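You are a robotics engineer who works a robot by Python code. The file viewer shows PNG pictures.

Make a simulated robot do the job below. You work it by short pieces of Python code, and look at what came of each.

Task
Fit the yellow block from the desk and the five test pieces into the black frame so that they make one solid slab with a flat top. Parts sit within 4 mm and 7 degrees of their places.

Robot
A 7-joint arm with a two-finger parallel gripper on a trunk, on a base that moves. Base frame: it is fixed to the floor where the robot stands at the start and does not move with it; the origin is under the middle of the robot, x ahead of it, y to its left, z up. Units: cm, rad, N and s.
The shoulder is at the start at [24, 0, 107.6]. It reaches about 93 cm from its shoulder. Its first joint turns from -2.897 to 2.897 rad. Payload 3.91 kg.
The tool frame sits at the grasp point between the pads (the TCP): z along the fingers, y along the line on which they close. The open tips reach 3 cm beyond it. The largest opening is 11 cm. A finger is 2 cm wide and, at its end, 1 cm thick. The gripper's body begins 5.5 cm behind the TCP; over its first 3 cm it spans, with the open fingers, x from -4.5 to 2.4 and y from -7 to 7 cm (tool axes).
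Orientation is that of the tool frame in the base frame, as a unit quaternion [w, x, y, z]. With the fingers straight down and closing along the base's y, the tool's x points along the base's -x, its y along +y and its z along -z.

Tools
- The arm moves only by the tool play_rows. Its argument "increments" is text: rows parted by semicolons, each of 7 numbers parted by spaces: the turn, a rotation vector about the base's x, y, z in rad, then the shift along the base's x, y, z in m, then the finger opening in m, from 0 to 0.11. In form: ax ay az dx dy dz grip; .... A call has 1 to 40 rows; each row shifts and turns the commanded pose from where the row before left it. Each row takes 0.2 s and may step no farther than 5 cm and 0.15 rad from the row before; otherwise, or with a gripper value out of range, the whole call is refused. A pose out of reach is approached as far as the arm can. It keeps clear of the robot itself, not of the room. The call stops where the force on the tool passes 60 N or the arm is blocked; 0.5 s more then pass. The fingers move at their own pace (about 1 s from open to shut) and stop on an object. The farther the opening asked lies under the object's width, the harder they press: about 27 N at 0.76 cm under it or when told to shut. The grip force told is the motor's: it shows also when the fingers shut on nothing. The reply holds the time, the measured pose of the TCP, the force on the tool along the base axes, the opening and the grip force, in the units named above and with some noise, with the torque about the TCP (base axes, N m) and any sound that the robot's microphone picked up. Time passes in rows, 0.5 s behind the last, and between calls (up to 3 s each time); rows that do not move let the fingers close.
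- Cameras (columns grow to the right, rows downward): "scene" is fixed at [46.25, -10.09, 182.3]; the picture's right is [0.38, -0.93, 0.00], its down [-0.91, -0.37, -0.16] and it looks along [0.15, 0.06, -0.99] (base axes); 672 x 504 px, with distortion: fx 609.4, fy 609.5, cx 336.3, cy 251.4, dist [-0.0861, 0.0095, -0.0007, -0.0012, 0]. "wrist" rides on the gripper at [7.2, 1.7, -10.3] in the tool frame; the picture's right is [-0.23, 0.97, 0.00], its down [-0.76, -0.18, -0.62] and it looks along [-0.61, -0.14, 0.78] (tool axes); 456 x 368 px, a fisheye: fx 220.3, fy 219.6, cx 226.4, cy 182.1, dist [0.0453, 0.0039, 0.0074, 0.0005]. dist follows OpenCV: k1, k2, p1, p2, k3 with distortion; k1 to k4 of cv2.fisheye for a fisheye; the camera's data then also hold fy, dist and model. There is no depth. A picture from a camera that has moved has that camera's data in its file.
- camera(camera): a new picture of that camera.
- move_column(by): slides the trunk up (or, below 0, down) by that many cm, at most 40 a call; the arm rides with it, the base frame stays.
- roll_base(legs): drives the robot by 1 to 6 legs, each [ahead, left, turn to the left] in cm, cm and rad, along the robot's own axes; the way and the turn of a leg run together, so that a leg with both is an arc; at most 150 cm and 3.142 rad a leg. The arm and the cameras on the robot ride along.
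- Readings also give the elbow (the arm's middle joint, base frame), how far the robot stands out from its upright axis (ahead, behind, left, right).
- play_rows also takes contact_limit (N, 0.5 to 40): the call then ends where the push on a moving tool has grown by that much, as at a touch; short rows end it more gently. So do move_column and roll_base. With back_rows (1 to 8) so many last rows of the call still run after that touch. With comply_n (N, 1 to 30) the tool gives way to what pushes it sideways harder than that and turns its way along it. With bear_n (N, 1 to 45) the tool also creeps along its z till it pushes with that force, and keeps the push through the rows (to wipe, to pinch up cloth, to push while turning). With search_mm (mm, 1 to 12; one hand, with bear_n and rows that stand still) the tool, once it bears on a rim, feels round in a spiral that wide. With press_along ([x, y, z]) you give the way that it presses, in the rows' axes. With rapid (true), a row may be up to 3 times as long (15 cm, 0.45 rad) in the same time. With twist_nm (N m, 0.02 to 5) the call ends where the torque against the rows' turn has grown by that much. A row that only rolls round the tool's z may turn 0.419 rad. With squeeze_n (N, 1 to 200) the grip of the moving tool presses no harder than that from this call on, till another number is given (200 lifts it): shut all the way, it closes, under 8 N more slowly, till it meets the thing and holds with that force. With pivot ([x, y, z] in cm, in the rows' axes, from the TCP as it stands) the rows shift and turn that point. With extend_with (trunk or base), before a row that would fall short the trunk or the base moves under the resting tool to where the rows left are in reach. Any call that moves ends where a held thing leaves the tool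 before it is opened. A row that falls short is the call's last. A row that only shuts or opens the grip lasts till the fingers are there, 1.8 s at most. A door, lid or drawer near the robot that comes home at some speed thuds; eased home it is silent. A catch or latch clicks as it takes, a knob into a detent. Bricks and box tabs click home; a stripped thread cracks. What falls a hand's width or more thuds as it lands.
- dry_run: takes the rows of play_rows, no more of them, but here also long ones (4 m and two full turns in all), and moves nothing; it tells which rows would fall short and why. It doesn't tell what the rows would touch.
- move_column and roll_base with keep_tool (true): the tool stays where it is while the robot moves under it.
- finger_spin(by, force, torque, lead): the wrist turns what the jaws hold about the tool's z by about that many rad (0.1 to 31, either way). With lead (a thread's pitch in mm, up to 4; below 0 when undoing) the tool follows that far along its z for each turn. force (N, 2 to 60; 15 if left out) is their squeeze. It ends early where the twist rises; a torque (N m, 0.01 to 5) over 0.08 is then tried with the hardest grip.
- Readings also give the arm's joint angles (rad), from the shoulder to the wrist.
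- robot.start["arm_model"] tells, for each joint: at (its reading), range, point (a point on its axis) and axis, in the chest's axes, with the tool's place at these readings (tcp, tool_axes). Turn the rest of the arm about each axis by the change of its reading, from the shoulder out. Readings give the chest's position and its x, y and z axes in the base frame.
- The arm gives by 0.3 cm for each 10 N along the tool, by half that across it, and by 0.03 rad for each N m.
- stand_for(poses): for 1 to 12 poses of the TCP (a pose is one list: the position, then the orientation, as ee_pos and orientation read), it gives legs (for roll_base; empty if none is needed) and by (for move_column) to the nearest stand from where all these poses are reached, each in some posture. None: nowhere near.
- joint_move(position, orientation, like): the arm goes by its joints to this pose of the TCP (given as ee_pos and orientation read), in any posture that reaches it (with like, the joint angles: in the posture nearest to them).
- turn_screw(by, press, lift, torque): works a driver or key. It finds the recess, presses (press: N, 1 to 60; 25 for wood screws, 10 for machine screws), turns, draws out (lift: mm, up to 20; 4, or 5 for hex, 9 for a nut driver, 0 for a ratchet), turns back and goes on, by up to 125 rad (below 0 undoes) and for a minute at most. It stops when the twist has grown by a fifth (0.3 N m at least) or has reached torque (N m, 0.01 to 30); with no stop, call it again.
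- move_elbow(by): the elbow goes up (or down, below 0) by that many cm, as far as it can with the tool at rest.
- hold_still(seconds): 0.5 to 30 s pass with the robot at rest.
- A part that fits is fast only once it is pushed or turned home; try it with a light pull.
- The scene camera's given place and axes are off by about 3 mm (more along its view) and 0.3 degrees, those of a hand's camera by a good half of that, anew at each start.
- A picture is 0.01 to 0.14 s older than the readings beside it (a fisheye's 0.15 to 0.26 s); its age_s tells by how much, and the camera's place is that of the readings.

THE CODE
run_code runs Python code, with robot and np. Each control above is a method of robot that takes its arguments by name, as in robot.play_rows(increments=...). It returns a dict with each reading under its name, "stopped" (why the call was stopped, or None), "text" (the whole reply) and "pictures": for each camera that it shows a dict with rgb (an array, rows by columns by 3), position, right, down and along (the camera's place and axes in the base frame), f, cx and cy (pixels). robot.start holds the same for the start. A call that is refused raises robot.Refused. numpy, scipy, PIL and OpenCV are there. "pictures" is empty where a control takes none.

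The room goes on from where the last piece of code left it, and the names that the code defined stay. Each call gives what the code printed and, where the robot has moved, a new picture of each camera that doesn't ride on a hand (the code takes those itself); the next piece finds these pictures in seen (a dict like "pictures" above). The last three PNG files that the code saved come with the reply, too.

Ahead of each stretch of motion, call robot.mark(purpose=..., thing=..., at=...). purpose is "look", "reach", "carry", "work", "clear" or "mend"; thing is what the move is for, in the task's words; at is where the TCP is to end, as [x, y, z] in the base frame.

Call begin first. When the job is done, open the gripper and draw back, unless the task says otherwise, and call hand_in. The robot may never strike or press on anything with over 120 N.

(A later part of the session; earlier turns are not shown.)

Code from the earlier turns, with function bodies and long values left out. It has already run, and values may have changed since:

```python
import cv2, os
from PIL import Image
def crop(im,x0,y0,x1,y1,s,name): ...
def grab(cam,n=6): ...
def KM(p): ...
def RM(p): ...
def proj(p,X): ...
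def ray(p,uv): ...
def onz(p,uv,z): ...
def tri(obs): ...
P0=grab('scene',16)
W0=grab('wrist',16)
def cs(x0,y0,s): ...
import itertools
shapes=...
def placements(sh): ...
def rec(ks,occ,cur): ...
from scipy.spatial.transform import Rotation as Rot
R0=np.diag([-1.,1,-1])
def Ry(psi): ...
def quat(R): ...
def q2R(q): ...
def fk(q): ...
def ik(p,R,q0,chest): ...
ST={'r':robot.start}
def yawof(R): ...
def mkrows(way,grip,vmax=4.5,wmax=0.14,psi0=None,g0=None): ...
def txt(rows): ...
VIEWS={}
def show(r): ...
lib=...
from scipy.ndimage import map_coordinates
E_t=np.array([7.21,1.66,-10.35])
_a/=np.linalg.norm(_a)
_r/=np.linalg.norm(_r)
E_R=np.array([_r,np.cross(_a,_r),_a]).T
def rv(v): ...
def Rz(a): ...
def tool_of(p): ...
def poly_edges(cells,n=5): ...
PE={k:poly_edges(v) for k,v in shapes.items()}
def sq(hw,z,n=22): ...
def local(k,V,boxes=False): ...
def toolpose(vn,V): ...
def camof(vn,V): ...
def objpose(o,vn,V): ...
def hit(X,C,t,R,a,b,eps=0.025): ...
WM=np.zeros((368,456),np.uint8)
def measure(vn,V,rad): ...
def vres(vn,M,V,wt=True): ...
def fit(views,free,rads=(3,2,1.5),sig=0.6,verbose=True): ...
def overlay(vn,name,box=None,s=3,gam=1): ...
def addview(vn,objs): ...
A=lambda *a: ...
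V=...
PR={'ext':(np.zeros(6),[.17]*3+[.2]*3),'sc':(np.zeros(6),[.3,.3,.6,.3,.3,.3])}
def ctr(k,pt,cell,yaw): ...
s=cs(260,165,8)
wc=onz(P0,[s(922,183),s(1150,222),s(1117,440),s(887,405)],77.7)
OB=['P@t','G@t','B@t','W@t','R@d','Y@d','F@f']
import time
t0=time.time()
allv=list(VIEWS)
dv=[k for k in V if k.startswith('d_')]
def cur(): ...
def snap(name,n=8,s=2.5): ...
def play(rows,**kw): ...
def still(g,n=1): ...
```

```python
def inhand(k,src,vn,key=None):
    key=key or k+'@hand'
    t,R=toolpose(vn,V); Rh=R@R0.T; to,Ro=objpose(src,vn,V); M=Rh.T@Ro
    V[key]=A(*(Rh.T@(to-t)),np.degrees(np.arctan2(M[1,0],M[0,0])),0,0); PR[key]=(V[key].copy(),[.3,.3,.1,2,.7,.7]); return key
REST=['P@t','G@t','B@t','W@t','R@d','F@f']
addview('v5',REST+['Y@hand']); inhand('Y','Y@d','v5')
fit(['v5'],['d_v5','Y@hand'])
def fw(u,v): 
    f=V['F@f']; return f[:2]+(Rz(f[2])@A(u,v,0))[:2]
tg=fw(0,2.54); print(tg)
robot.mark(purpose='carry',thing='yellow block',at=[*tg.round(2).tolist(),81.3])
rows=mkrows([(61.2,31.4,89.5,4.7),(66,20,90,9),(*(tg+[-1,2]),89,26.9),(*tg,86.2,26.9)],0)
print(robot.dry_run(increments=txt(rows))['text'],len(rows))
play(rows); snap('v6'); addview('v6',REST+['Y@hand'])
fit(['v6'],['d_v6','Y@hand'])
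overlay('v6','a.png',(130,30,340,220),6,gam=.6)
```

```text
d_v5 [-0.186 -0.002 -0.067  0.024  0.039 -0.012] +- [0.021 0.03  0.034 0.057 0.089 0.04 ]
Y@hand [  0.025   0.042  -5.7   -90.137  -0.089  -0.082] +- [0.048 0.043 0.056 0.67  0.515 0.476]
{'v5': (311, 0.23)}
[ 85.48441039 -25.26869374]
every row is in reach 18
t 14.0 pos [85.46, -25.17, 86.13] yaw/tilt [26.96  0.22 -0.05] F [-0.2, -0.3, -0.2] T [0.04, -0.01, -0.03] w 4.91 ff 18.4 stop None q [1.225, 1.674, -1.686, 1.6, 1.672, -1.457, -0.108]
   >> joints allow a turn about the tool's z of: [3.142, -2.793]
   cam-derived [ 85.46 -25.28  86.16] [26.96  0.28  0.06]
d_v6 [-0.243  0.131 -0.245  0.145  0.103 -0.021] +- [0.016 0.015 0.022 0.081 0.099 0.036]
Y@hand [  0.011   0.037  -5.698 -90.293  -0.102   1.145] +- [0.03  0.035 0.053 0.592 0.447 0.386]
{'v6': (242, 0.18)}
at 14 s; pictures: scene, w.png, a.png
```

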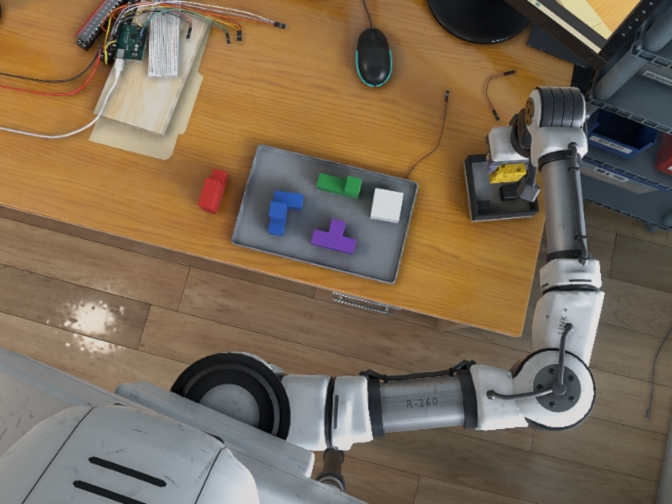

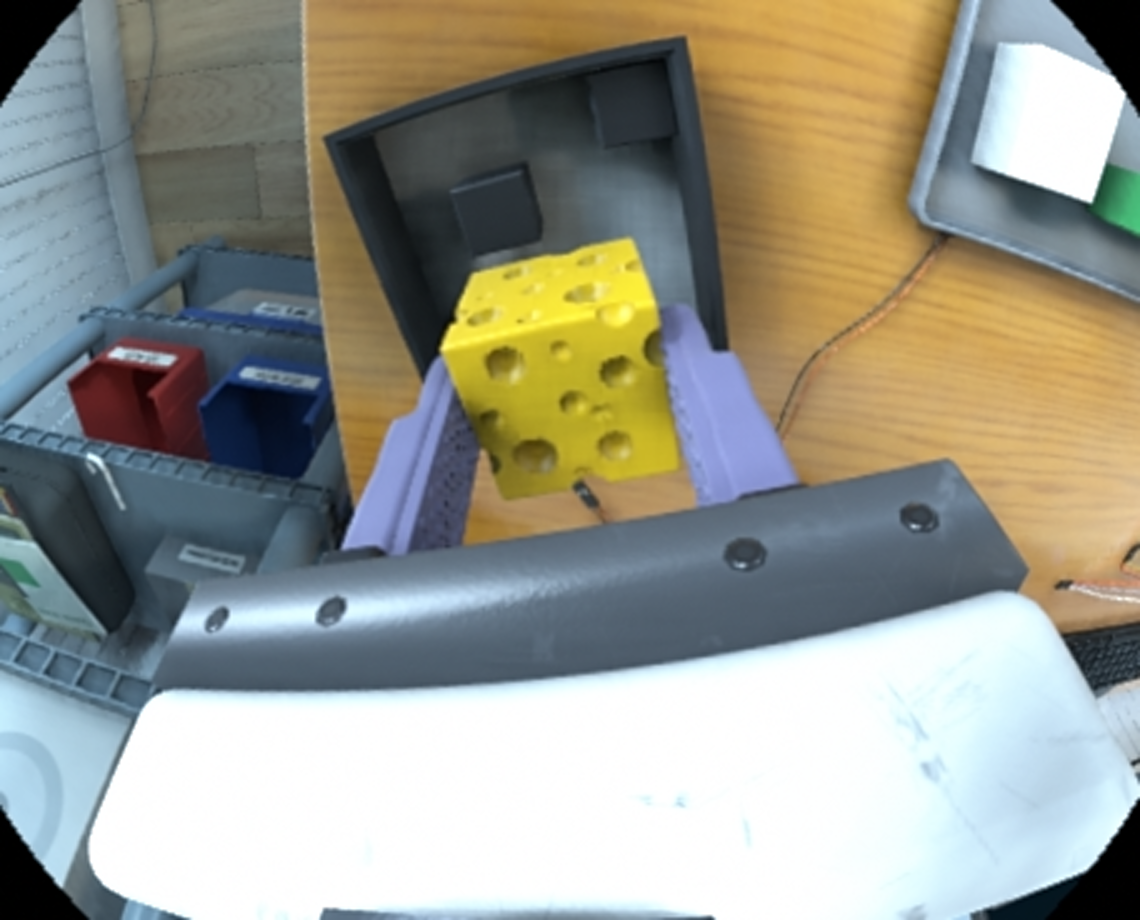

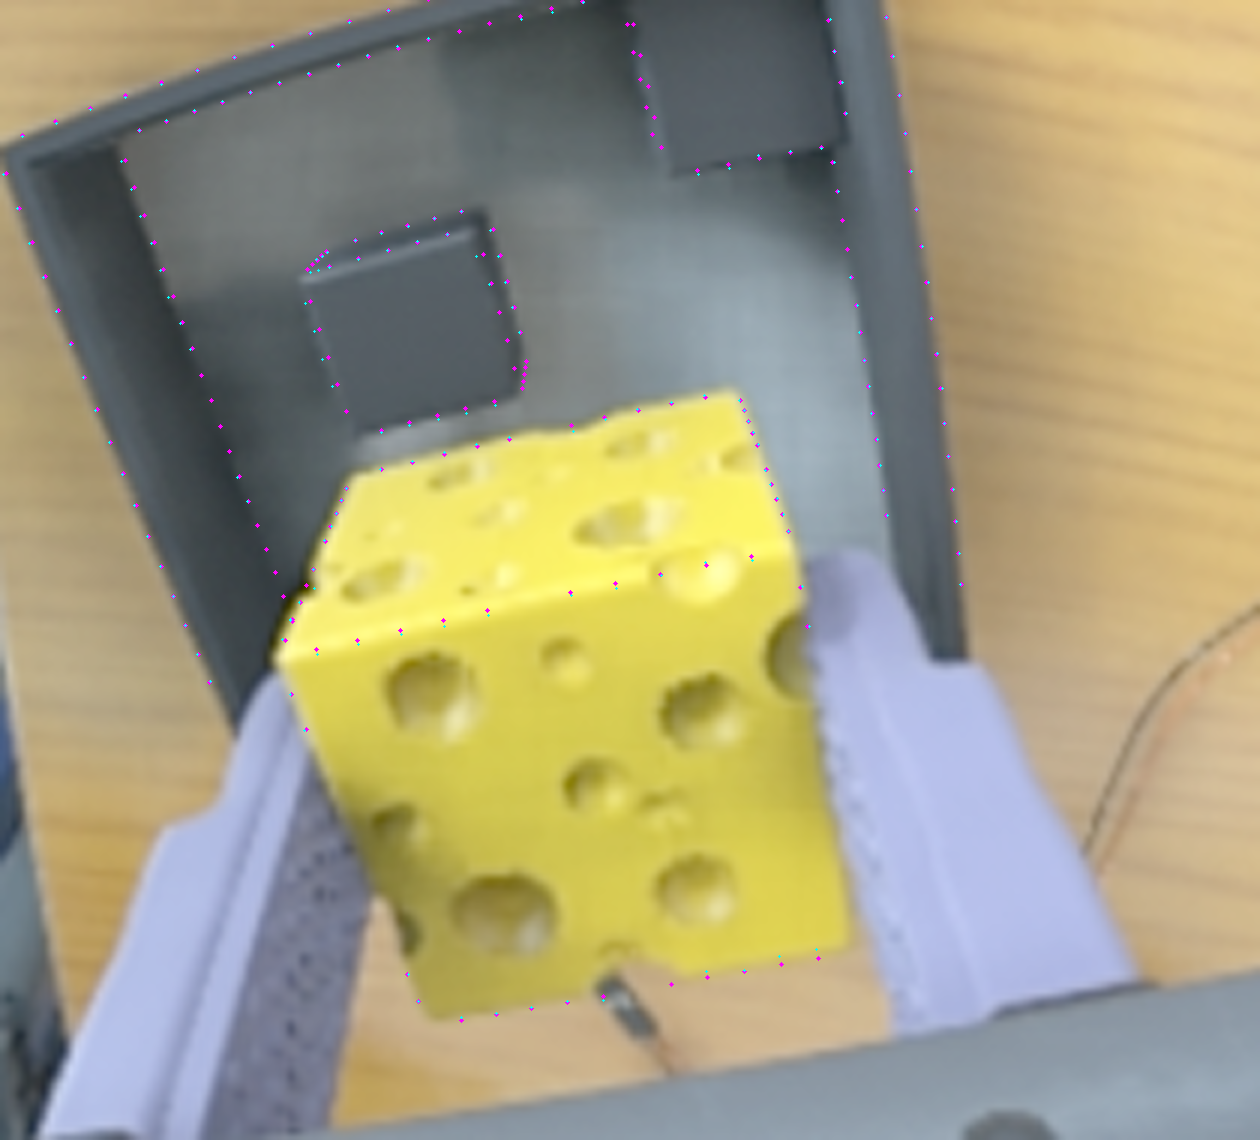

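```python
def addview(vn,objs):
    p=VIEWS[vn]; p['objs']=list(objs)
    if p['model']=='fisheye':
        t,R=tool_of(p); m=np.r_[(p['ee']-t)/2,np.degrees(Rot.from_matrix(p['Ree']@R.T).as_rotvec())/2]
        V.setdefault('d_'+vn,m.copy()); PR['d_'+vn]=(m,[.07]*3+[.12]*3)
for vn in VIEWS: addview(vn,VIEWS[vn]['objs'])
PR['ydim']=(A(4.93,4.93,4.93),[.03,.06,.1]); PR['Y@hand']=(A(0.05,0,-5.7,-90,0,0),[.15,.02,.1,.3,.3,.5])
PR['ext']=(np.zeros(6),[.17]*3+[.25]*3)
def gfit(rads=(2,1.5,1.5),verbose=True):
    fit(list(VIEWS),list(V),rads=rads,verbose=verbose)
gfit()
for vn in VIEWS:
    if 'd_'+vn in V: print(vn,'ee-cam',(2*PR['d_'+vn][0]).round(2),'fit',V['d_'+vn].round(2))
def inframe(o,vn):
    t,R=objpose(o,vn,V); tf,Rf=objpose('F@f',vn,V); M=Rf.T@R
    return Rf.T@(t-tf),np.degrees(np.arctan2(M[1,0],M[0,0])),np.degrees(M[:2,2])
print(inframe('Y@hand','v6'))
overlay('v6','a.png',(120,5,320,160),7,gam=.5)
im=(255*(VIEWS['v6']['rgb']/255.)**.5).astype(np.uint8); crop(im,120,5,320,160,7,'b.png')
```

```text
dim [2.552 0.05  2.48 ] +- [0.007 0.007 0.01 ]
ydim [4.933 4.932 4.94 ] +- [0.021 0.03  0.053]
z [75.124 75.554 75.703] +- [0.107 0.106 0.112]
ext [-0.08   0.007 -0.007 -0.018  0.209  0.209] +- [0.099 0.034 0.099 0.068 0.087 0.075]
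sc [-0.028 -0.117  0.115  0.075  0.391 -0.206] +- [0.238 0.217 0.171 0.111 0.133 0.073]
fdim [5.574 5.143 3.401 2.474 2.332] +- [0.012 0.015 0.039 0.024 0.056]
P@t [ 64.118  -2.358 -82.427] +- [0.102 0.049 0.225]
G@t [ 72.656   0.412 -82.323] +- [0.102 0.051 0.214]
B@t [ 64.357   7.191 -76.166] +- [0.101 0.049 0.262]
R@d [ 63.571  20.825 -83.671] +- [0.102 0.054 0.303]
Y@d [ 61.138  31.324 -85.672] +- [0.106 0.059 0.531]
W@t [ 72.497  -8.765 -78.467] +- [0.104 0.051 0.27 ]
F@f [ 83.476 -26.475 -62.922] +- [0.111 0.059 0.124]
d_v0 [ 0.048 -0.007  0.033 -0.024 -0.033 -0.083] +- [0.059 0.061 0.063 0.082 0.096 0.079]
d_v1 [ 0.022 -0.079  0.076  0.037 -0.061  0.023] +- [0.055 0.055 0.055 0.081 0.091 0.071]
d_v3 [ 0.072  0.021 -0.06  -0.014  0.018  0.046] +- [0.042 0.043 0.044 0.09  0.1   0.069]
d_v4 [ 0.014  0.044  0.058 -0.18   0.073  0.061] +- [0.048 0.049 0.05  0.076 0.096 0.065]
d_v5 [-0.142  0.038 -0.043 -0.041 -0.009  0.071] +- [0.049 0.052 0.05  0.08  0.098 0.068]
Y@hand [  0.125   0.005  -5.706 -90.001  -0.086   0.052] +- [0.099 0.02  0.087 0.258 0.246 0.326]
d_v6 [-0.134  0.08  -0.143  0.002  0.02  -0.015] +- [0.052 0.054 0.045 0.097 0.107 0.074]
{'v0': (231, 0.2), 'v1': (418, 0.18), 'v3': (394, 0.23), 'v4': (407, 0.18), 's0': (523, 0.16), 'v5': (310, 0.23), 'v6': (244, 0.13)}
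v0 ee-cam [ 0.01  0.03  0.01 -0.03 -0.03  0.02] fit [ 0.05 -0.01  0.03 -0.02 -0.03 -0.08]
v1 ee-cam [-0.04 -0.11 -0.04  0.06  0.04  0.08] fit [ 0.02 -0.08  0.08  0.04 -0.06  0.02]
v3 ee-cam [-0.01  0.04 -0.07 -0.03  0.02  0.06] fit [ 0.07  0.02 -0.06 -0.01  0.02  0.05]
v4 ee-cam [ 0.02  0.11 -0.01 -0.13  0.03  0.03] fit [ 0.01  0.04  0.06 -0.18  0.07  0.06]
v5 ee-cam [-0.22  0.01 -0.02 -0.16 -0.15  0.1 ] fit [-0.14  0.04 -0.04 -0.04 -0.01  0.07]
v6 ee-cam [ 0.    0.11 -0.03 -0.11 -0.06  0.  ] fit [-0.13  0.08 -0.14  0.    0.02 -0.02]
(array([-0.31603655,  2.32666222,  4.60352695]), np.float64(-0.13810658012482824), array([0.10372305, 0.29478782]))
at 14 s; pictures: a.png, b.png
```

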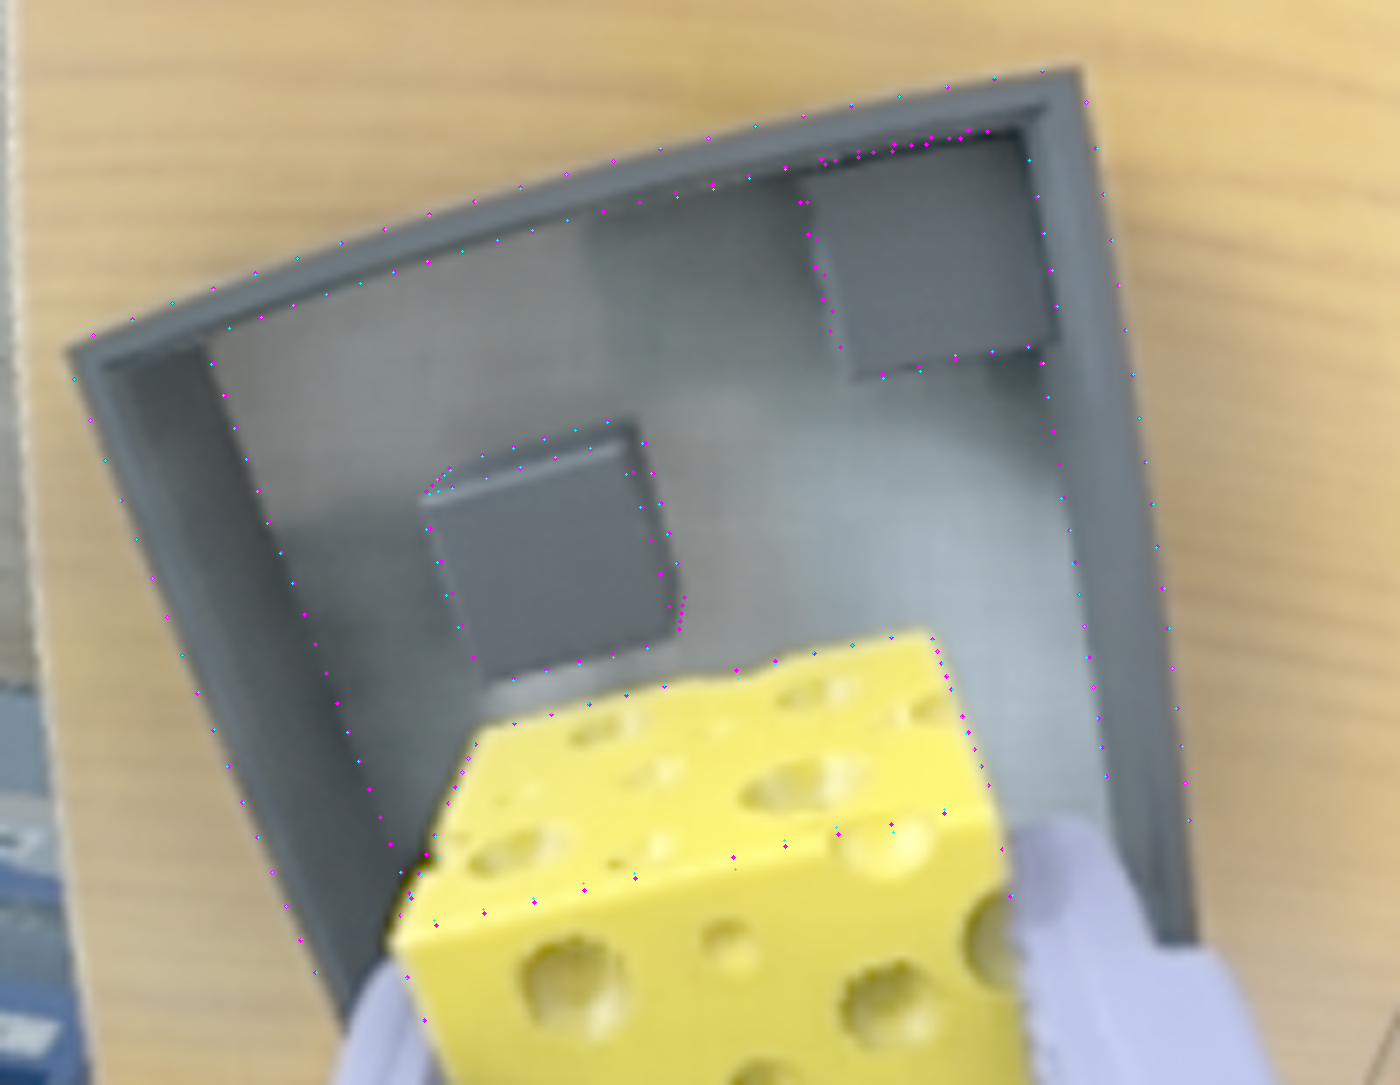

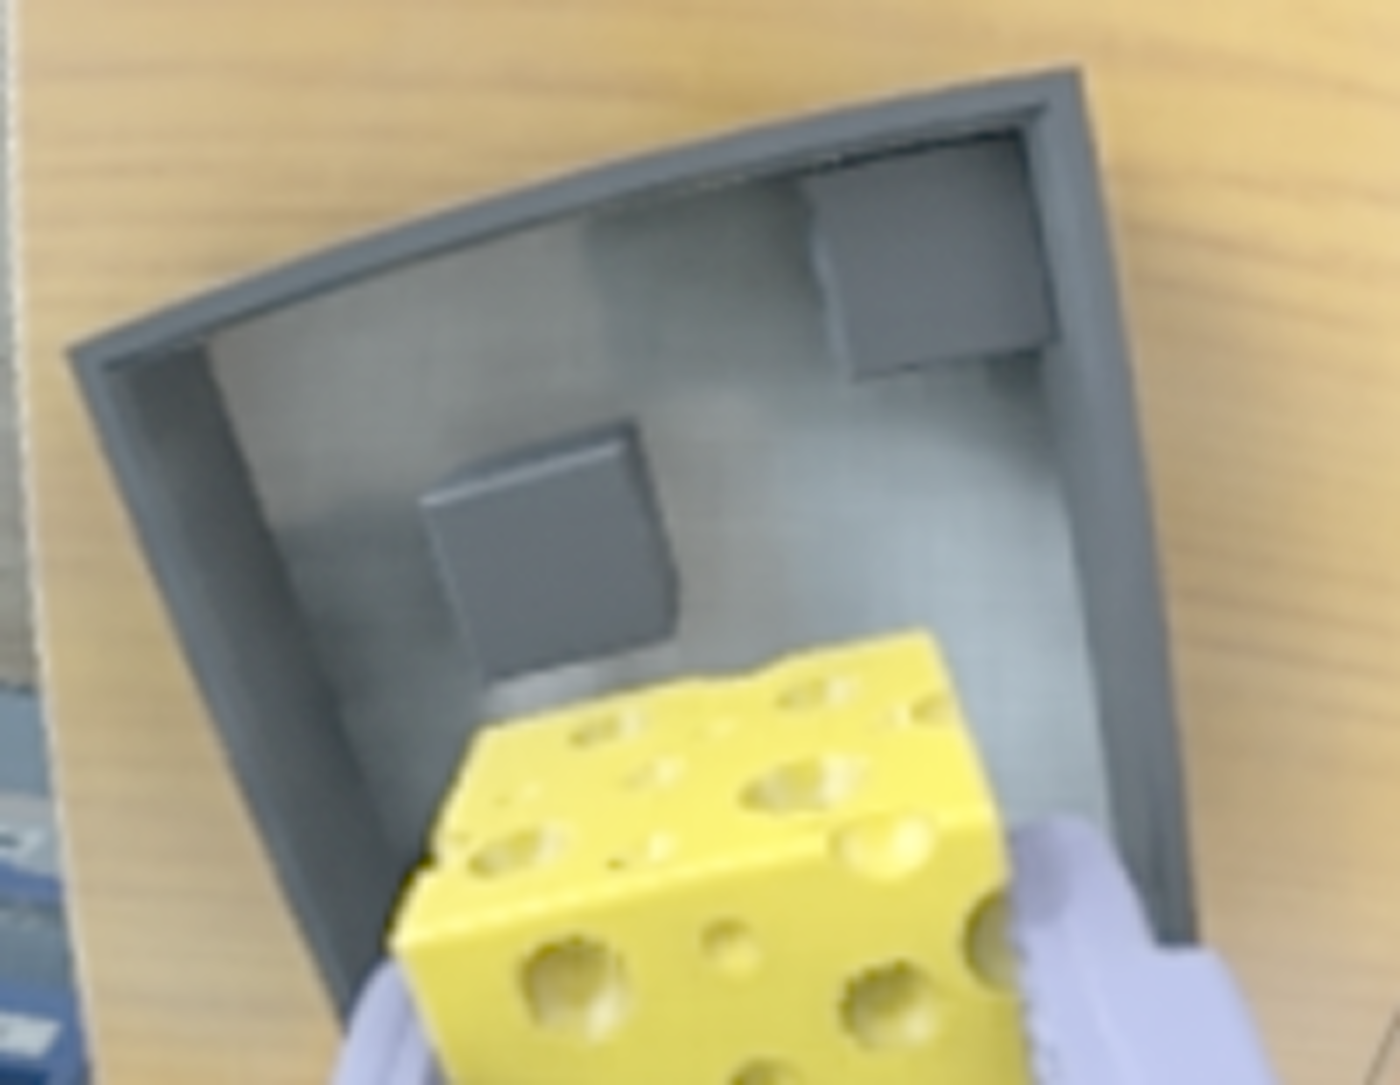

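```python
def align(o,vn,u,v,yaw,z,n=4,g=0,tilt=1.0,lead=2):
    t,R=objpose(o,vn,V); tf,Rf=objpose('F@f',vn,V); tt,Rt=toolpose(vn,V)
    w=Rot.from_matrix(Rf@Rz(yaw)@R.T).as_rotvec()*[tilt,tilt,1]
    d=tf+Rf@A(u,v,z)+Rot.from_rotvec(w).apply(tt-t)-tt
    print('shift',d.round(2),'turn',np.degrees(w).round(2))
    return [[*(w/lead*(i<lead)),*(d[:2]/100/lead*(i<lead)),d[2]/100/n,g/100] for i in range(n)]
NV=[7]
def look(objs,free=(),rads=(4,2.5,1.5),ov=None):
    vn='v%d'%NV[0]; NV[0]+=1; snap(vn); addview(vn,objs)
    fit([vn],['d_'+vn]+list(free),rads=rads)
    for o in objs:
        if '@hand' in o:
            a,b,c=inframe(o,vn); print(vn,o,'in frame',a.round(3),round(b,2),c.round(2))
    return vn
def Ff():
    return (Rz(V['F@f'][2]).T@ST['r']['contact_force']).round(1)
play(align('Y@hand','v6',0,2.58,0,2.9),contact_limit=4)
vn=look(REST+['Y@hand']); print(Ff())
```

```text
shift [ 0.34 -0.17 -1.7 ] turn [ 0.04 -0.31  0.14]
t 15.3 pos [85.59, -25.42, 84.56] yaw/tilt [26.96 -0.17  0.28] F [-0.3, -0.1, -1.2] T [0.0, -0.01, 0.04] w 4.91 ff 18.7 stop None q [1.218, 1.646, -1.7, 1.587, 1.646, -1.436, -0.113]
   >> joints allow a turn about the tool's z of: [3.142, -2.793]
   cam-derived [ 85.7  -25.4   84.66] [26.8  -0.17  0.21]
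d_v7 [-0.063  0.14  -0.217  0.108 -0.052  0.127] +- [0.013 0.014 0.02  0.083 0.101 0.037]
{'v7': (235, 0.19)}
v7 Y@hand in frame [-0.121  2.631  3.033] -0.15 [ 0.1  -0.29]
[-0.  -0.3 -1.2]
at 15 s; pictures: scene, w.png
```

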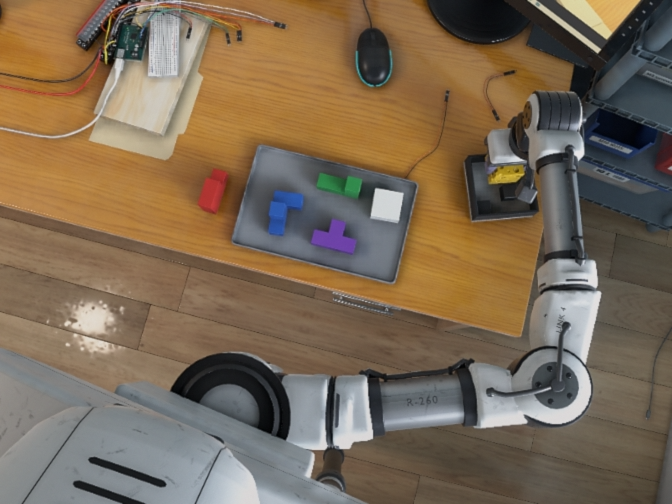

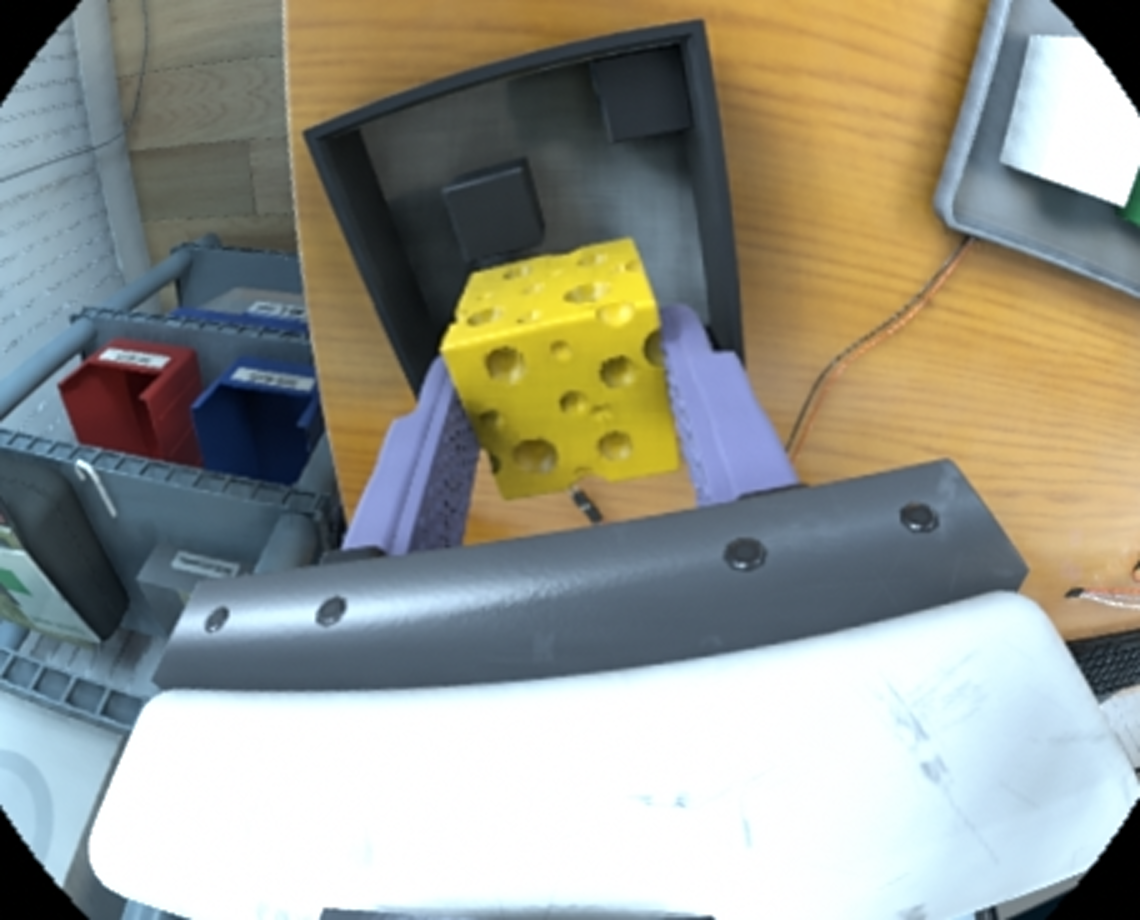

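```python
play(align('Y@hand',vn,0,2.60,0,0.5,n=6,tilt=.3),contact_limit=4)
vn=look(REST+['Y@hand']); print(Ff())
gfit(verbose=['dim','fdim','ext','z','F@f','Y@hand']); print(inframe('Y@hand',vn))
```

```text
shift [ 0.03 -0.12 -2.53] turn [-0.07  0.06  0.16]
t 17.0 pos [85.67, -25.43, 81.94] yaw/tilt [26.96 -0.17  0.28] F [-0.2, -0.4, 0.0] T [-0.03, 0.04, -0.01] w 4.91 ff 17.5 stop None q [1.211, 1.609, -1.738, 1.576, 1.611, -1.398, -0.115]
   >> joints allow a turn about the tool's z of: [3.142, -2.793]
   cam-derived [ 85.75 -25.45  82.04] [26.78 -0.22  0.26]
d_v8 [-0.048 -0.005 -0.091  0.006 -0.01   0.132] +- [0.009 0.01  0.017 0.08  0.102 0.043]
{'v8': (207, 0.21)}
v8 Y@hand in frame [0.086 2.608 0.536] -0.17 [ 0.05 -0.27]
[ 0.3 -0.4  0. ]
dim [2.557 0.053 2.477] +- [0.006 0.006 0.01 ]
z [75.153 75.587 75.758] +- [0.104 0.102 0.106]
ext [-0.096  0.002  0.004 -0.021  0.126  0.203] +- [0.094 0.032 0.097 0.065 0.079 0.067]
fdim [5.578 5.148 3.365 2.463 2.379] +- [0.011 0.012 0.034 0.015 0.044]
F@f [ 83.522 -26.497 -62.918] +- [0.095 0.051 0.091]
Y@hand [  0.167   0.004  -5.705 -89.97   -0.083  -0.17 ] +- [0.093 0.02  0.087 0.231 0.219 0.268]
{'v0': (222, 0.21), 'v1': (417, 0.19), 'v3': (394, 0.23), 'v4': (408, 0.19), 's0': (520, 0.15), 'v5': (311, 0.22), 'v6': (244, 0.12), 'v7': (235, 0.16), 'v8': (203, 0.18)}
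(array([0.0827524 , 2.61595336, 0.52901251]), np.float64(-0.16773723540474805), array([ 0.04758598, -0.49588079]))
at 17 s; pictures: scene, w.png
```

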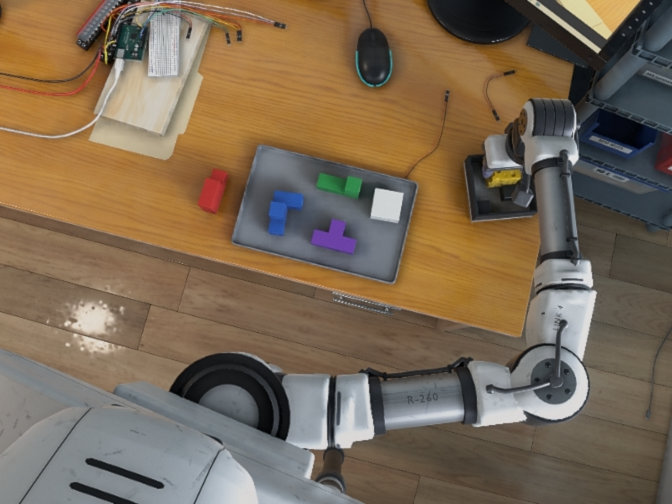

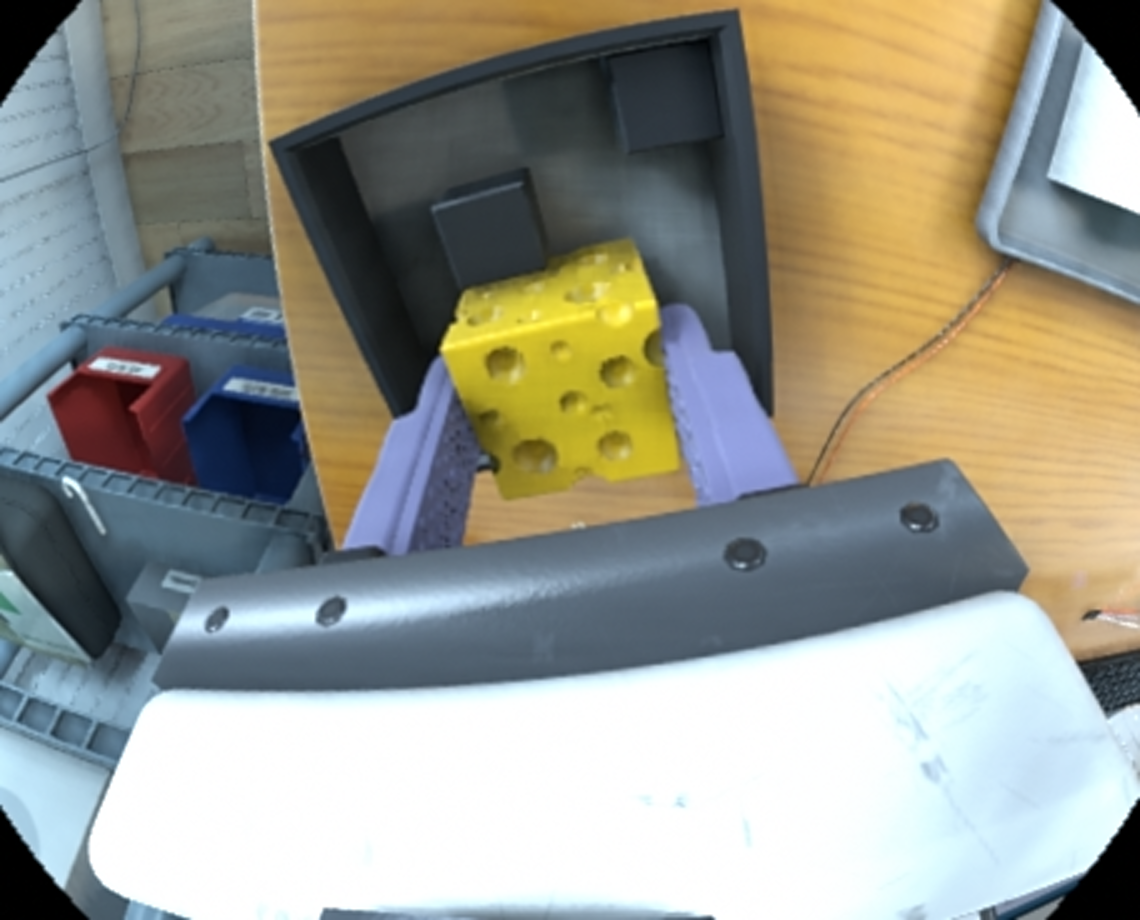

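```python
play(align('Y@hand',vn,-0.04,2.615,0,-0.2,n=3,tilt=0,lead=1),contact_limit=4)
vn=look(REST+['Y@hand']); print(Ff())
```

```text
shift [-0.06  0.11 -0.73] turn [-0.    0.    0.17]
t 18.2 pos [85.58, -25.43, 81.64] yaw/tilt [27.54 -0.2   0.17] F [-0.3, 0.3, 1.0] T [0.03, 0.0, -0.01] w 4.91 ff 18.6 stop stopped in row 3: the force on the tool changed by as much as was asked; the commanded pose now lies on the row's line, as far along as the tool got q [1.211, 1.602, -1.742, 1.578, 1.602, -1.395, -0.119]
   >> joints allow a turn about the tool's z of: [3.142, -2.793]
   >> stopped in row 3: the force on the tool changed by as much as was asked; the commanded pose now lies on the row's line, as far along as the tool got
   cam-derived [ 85.64 -25.31  81.72] [27.31 -0.23  0.25]
d_v9 [ 0.013 -0.049 -0.215 -0.014 -0.054  0.079] +- [0.009 0.01  0.016 0.078 0.101 0.044]
{'v9': (200, 0.21)}
v9 Y@hand in frame [-0.055  2.618  0.04 ] 0.34 [ 0.   -0.53]
[-0.4 -0.1  1. ]
at 18 s; pictures: scene, w.png
```

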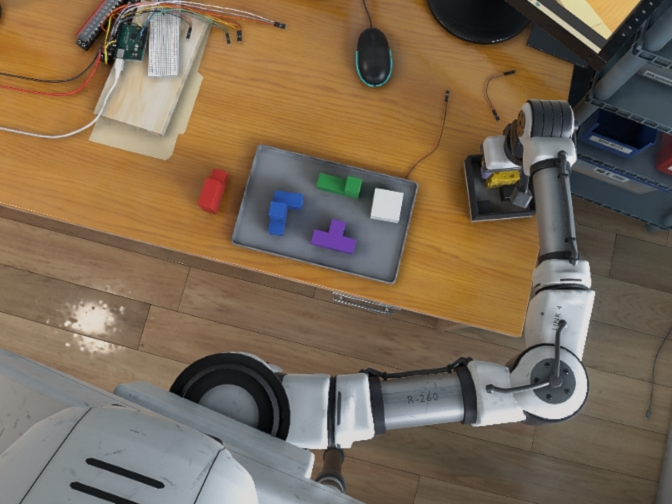

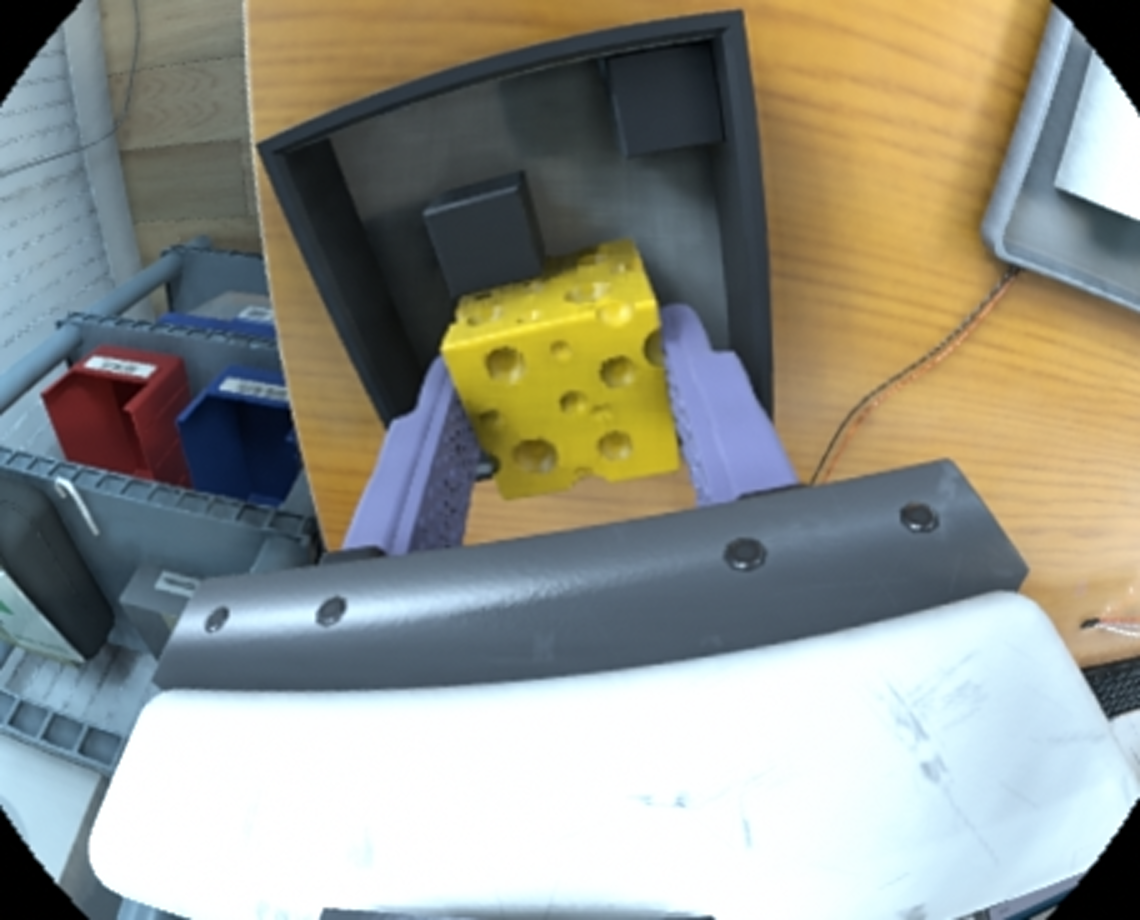

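```python
def placed(k,vn,key=None,src=None):
    key=key or k+'@f'; t,R=objpose(src or k+'@hand',vn,V); V[key]=A(t[0],t[1],np.degrees(np.arctan2(R[1,0],R[0,0]))); PR[key]=(V[key].copy(),[.1,.1,1]); return key
REST.append(placed('Y',vn))
def gp(o,u,v):
    f=V[o]; return f[:2]+(Rz(f[2])@A(u,v,0))[:2]*V['dim'][0]
t,_=cur()
robot.mark(purpose='clear',thing='yellow block',at=[round(t[0],1),round(t[1],1),87.0])
play(still(6.4)+[[0,0,0,0,0,d/100,.064] for d in (1,2,2,.8)])
vn=look(REST,['Y@f']); os.replace('w.png','a.png'); print(inframe('Y@f',vn))
g=gp('R@d',0,-.5); ps=V['R@d'][2]+180
robot.mark(purpose='reach',thing='red test piece',at=[*g.round(2).tolist(),81.8])
rows=mkrows([(78,-8,91,52),(*g,85.6,ps)],7.2)
print(robot.dry_run(increments=txt(rows))['text'],len(rows))
play(rows); vn=look(REST)
ims=[cv2.resize(VIEWS[k]['rgb'][105:165,255:345],None,fx=7,fy=7,interpolation=cv2.INTER_CUBIC) for k in ('v1','v4','v10','v7')]
Image.fromarray(np.vstack([np.hstack(ims[:2]),np.hstack(ims[2:])])).save('b.png')
```

```text
t 20.1 pos [85.45, -25.19, 87.59] yaw/tilt [27.54 -0.2   0.17] F [-0.4, -0.1, 1.0] T [0.02, 0.02, -0.01] w 6.41 ff 0.1 stop None q [1.227, 1.681, -1.667, 1.6, 1.681, -1.466, -0.119]
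   >> joints allow a turn about the tool's z of: [3.142, -2.793]
   cam-derived [ 85.51 -25.37  87.48] [27.31 -0.26  0.28]
d_v10 [-0.007  0.149 -0.128 -0.027 -0.007  0.055] +- [0.018 0.017 0.021 0.08  0.097 0.037]
Y@f [ 85.743 -25.212 -62.695] +- [0.025 0.021 0.498]
{'v10': (258, 0.18)}
(array([-0.13278866,  2.5628949 ,  0.        ]), np.float64(0.22359761547225349), array([0., 0.]))
every row is in reach 14
t 23.3 pos [62.03, 20.69, 85.67] yaw/tilt [96.48 -0.11 -0.56] F [-0.2, 0.1, -0.2] T [0.01, -0.04, 0.03] w 7.19 ff 0.0 stop None q [0.44, 1.677, -1.662, 2.32, 1.587, -1.44, 0.188]
   >> joints allow a turn about the tool's z of: [2.793, -3.142]
   cam-derived [62.08 20.52 85.67] [96.35 -0.22 -0.39]
d_v11 [-0.07   0.085 -0.007 -0.094  0.063  0.074] +- [0.036 0.05  0.069 0.118 0.117 0.118]
{'v11': (18, 0.6)}
at 24 s; pictures: scene, a.png, w.png, b.png
```

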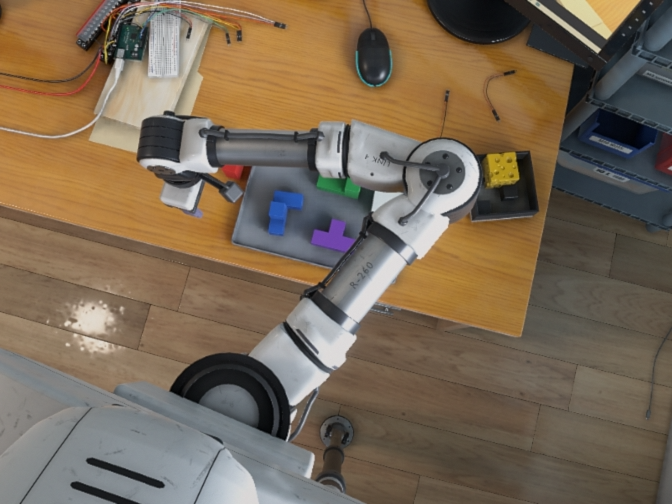

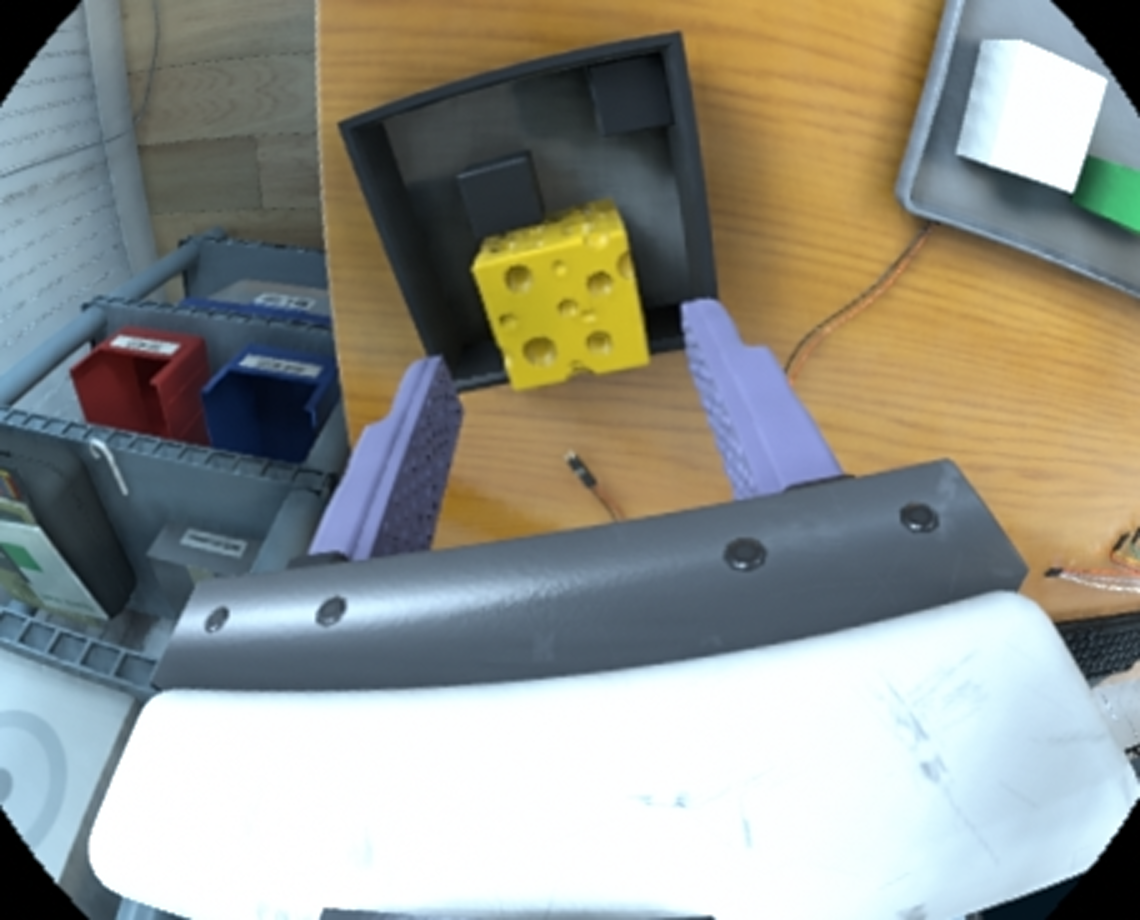

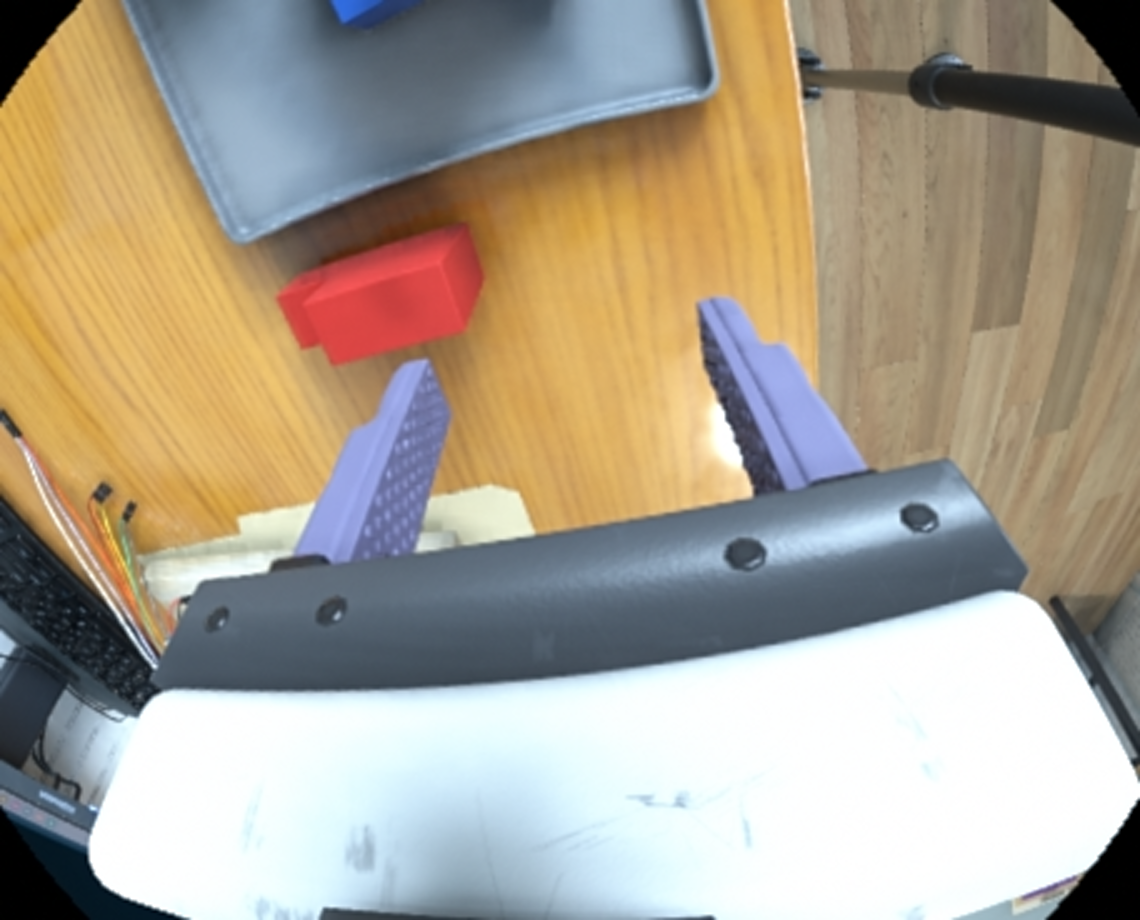

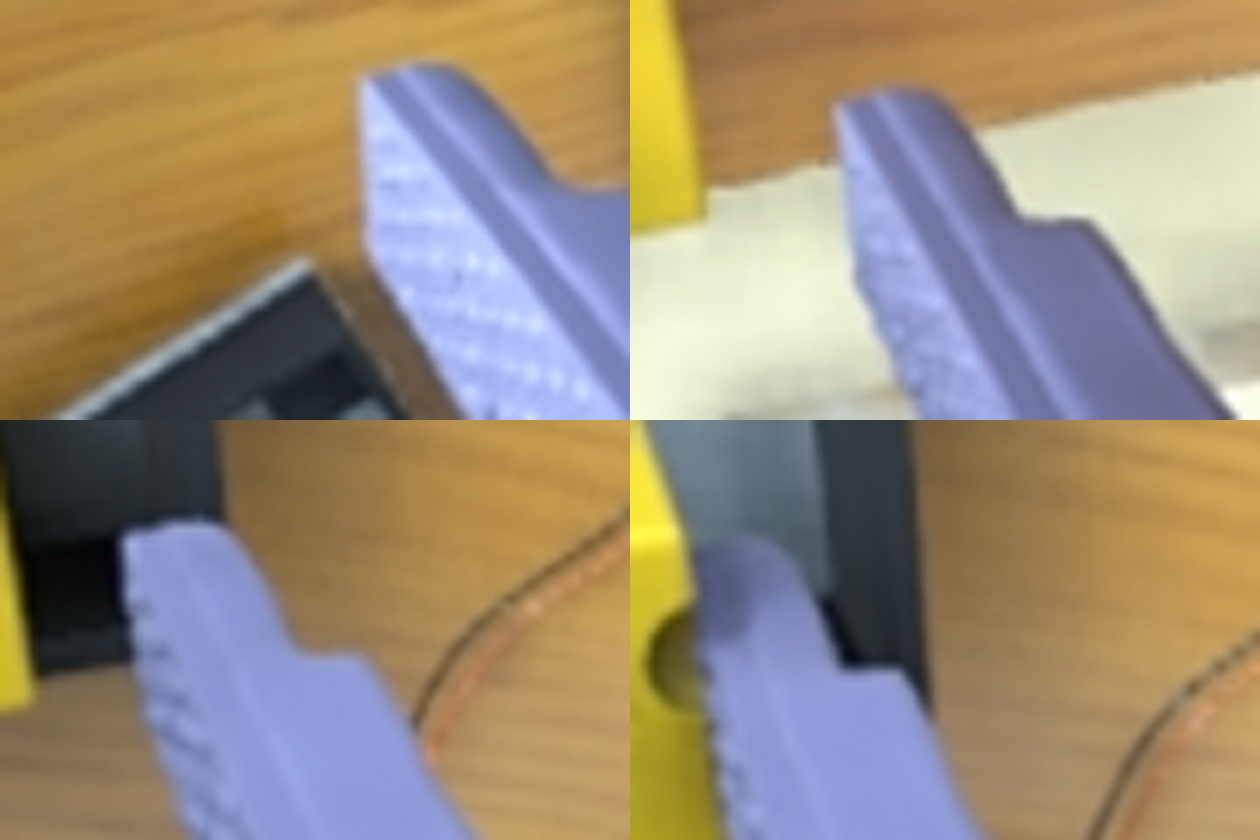

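```python
cam=camof('v11',V); w=cs(0,0,2.5)
c4=onz(cam,[w(302,301),w(443,263),w(463,333),w(332,366)],80.1); print(c4.round(2))
d=(c4[0]+c4[3]-c4[1]-c4[2])[:2]; a=np.degrees(np.arctan2(d[1],d[0]))
V['R@d2']=A(*(c4.mean(0)[:2]+d/np.linalg.norm(d)*1.278),a-90)
REST[REST.index('R@d')]='R@d2'; addview('v11',REST)
fit(['v11'],['d_v11','R@d2'])
overlay('v11','a.png',(80,0,300,170),5)
S1=grab('scene',8); 
Image.fromarray(cv2.resize(np.vstack([P0['rgb'][100:300,120:560],S1['rgb'][100:300,120:560]]),None,fx=3,fy=3,interpolation=cv2.INTER_CUBIC)).save('b.png')
# finger tip in the tool frame
e=V['ext']; tc={k:cam[k] for k in ('f','fy','cx','cy','dist','model')}; tc['position']=E_t+e[:3]; tc['right'],tc['down'],tc['along']=(rv(e[3:])@E_R).T
f=cs(255,105,7)
def ony(uv,y):
    d=ray(tc,uv)[0]; return (tc['position']+d*(y-tc['position'][1])/d[1]).round(2)
print(ony(f(359,75),5.505),ony(f(365,255),5.505),ony(f(833-630,103),4.01),ony(f(857-630,285),4.01))
print(ony(w(428,358),-3.595),ony(w(452,413),-3.595))
```

```text
[[70.52 18.42 80.1 ]
 [65.52 18.04 80.1 ]
 [65.41 20.45 80.1 ]
 [70.29 20.94 80.1 ]]
d_v11 [-0.029  0.131  0.036 -0.04   0.032  0.091] +- [0.066 0.06  0.056 0.114 0.115 0.118]
R@d2 [ 69.279  19.649 -83.85 ] +- [0.074 0.065 0.38 ]
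{'v11': (83, 0.28)}
[1.22 5.5  2.69] [-0.76  5.5   2.78] [1.21 4.01 2.68] [-0.59  4.01  2.41]
[ 1.23 -3.6   2.68] [-0.68 -3.6   2.74]
at 24 s; pictures: a.png, b.png
```

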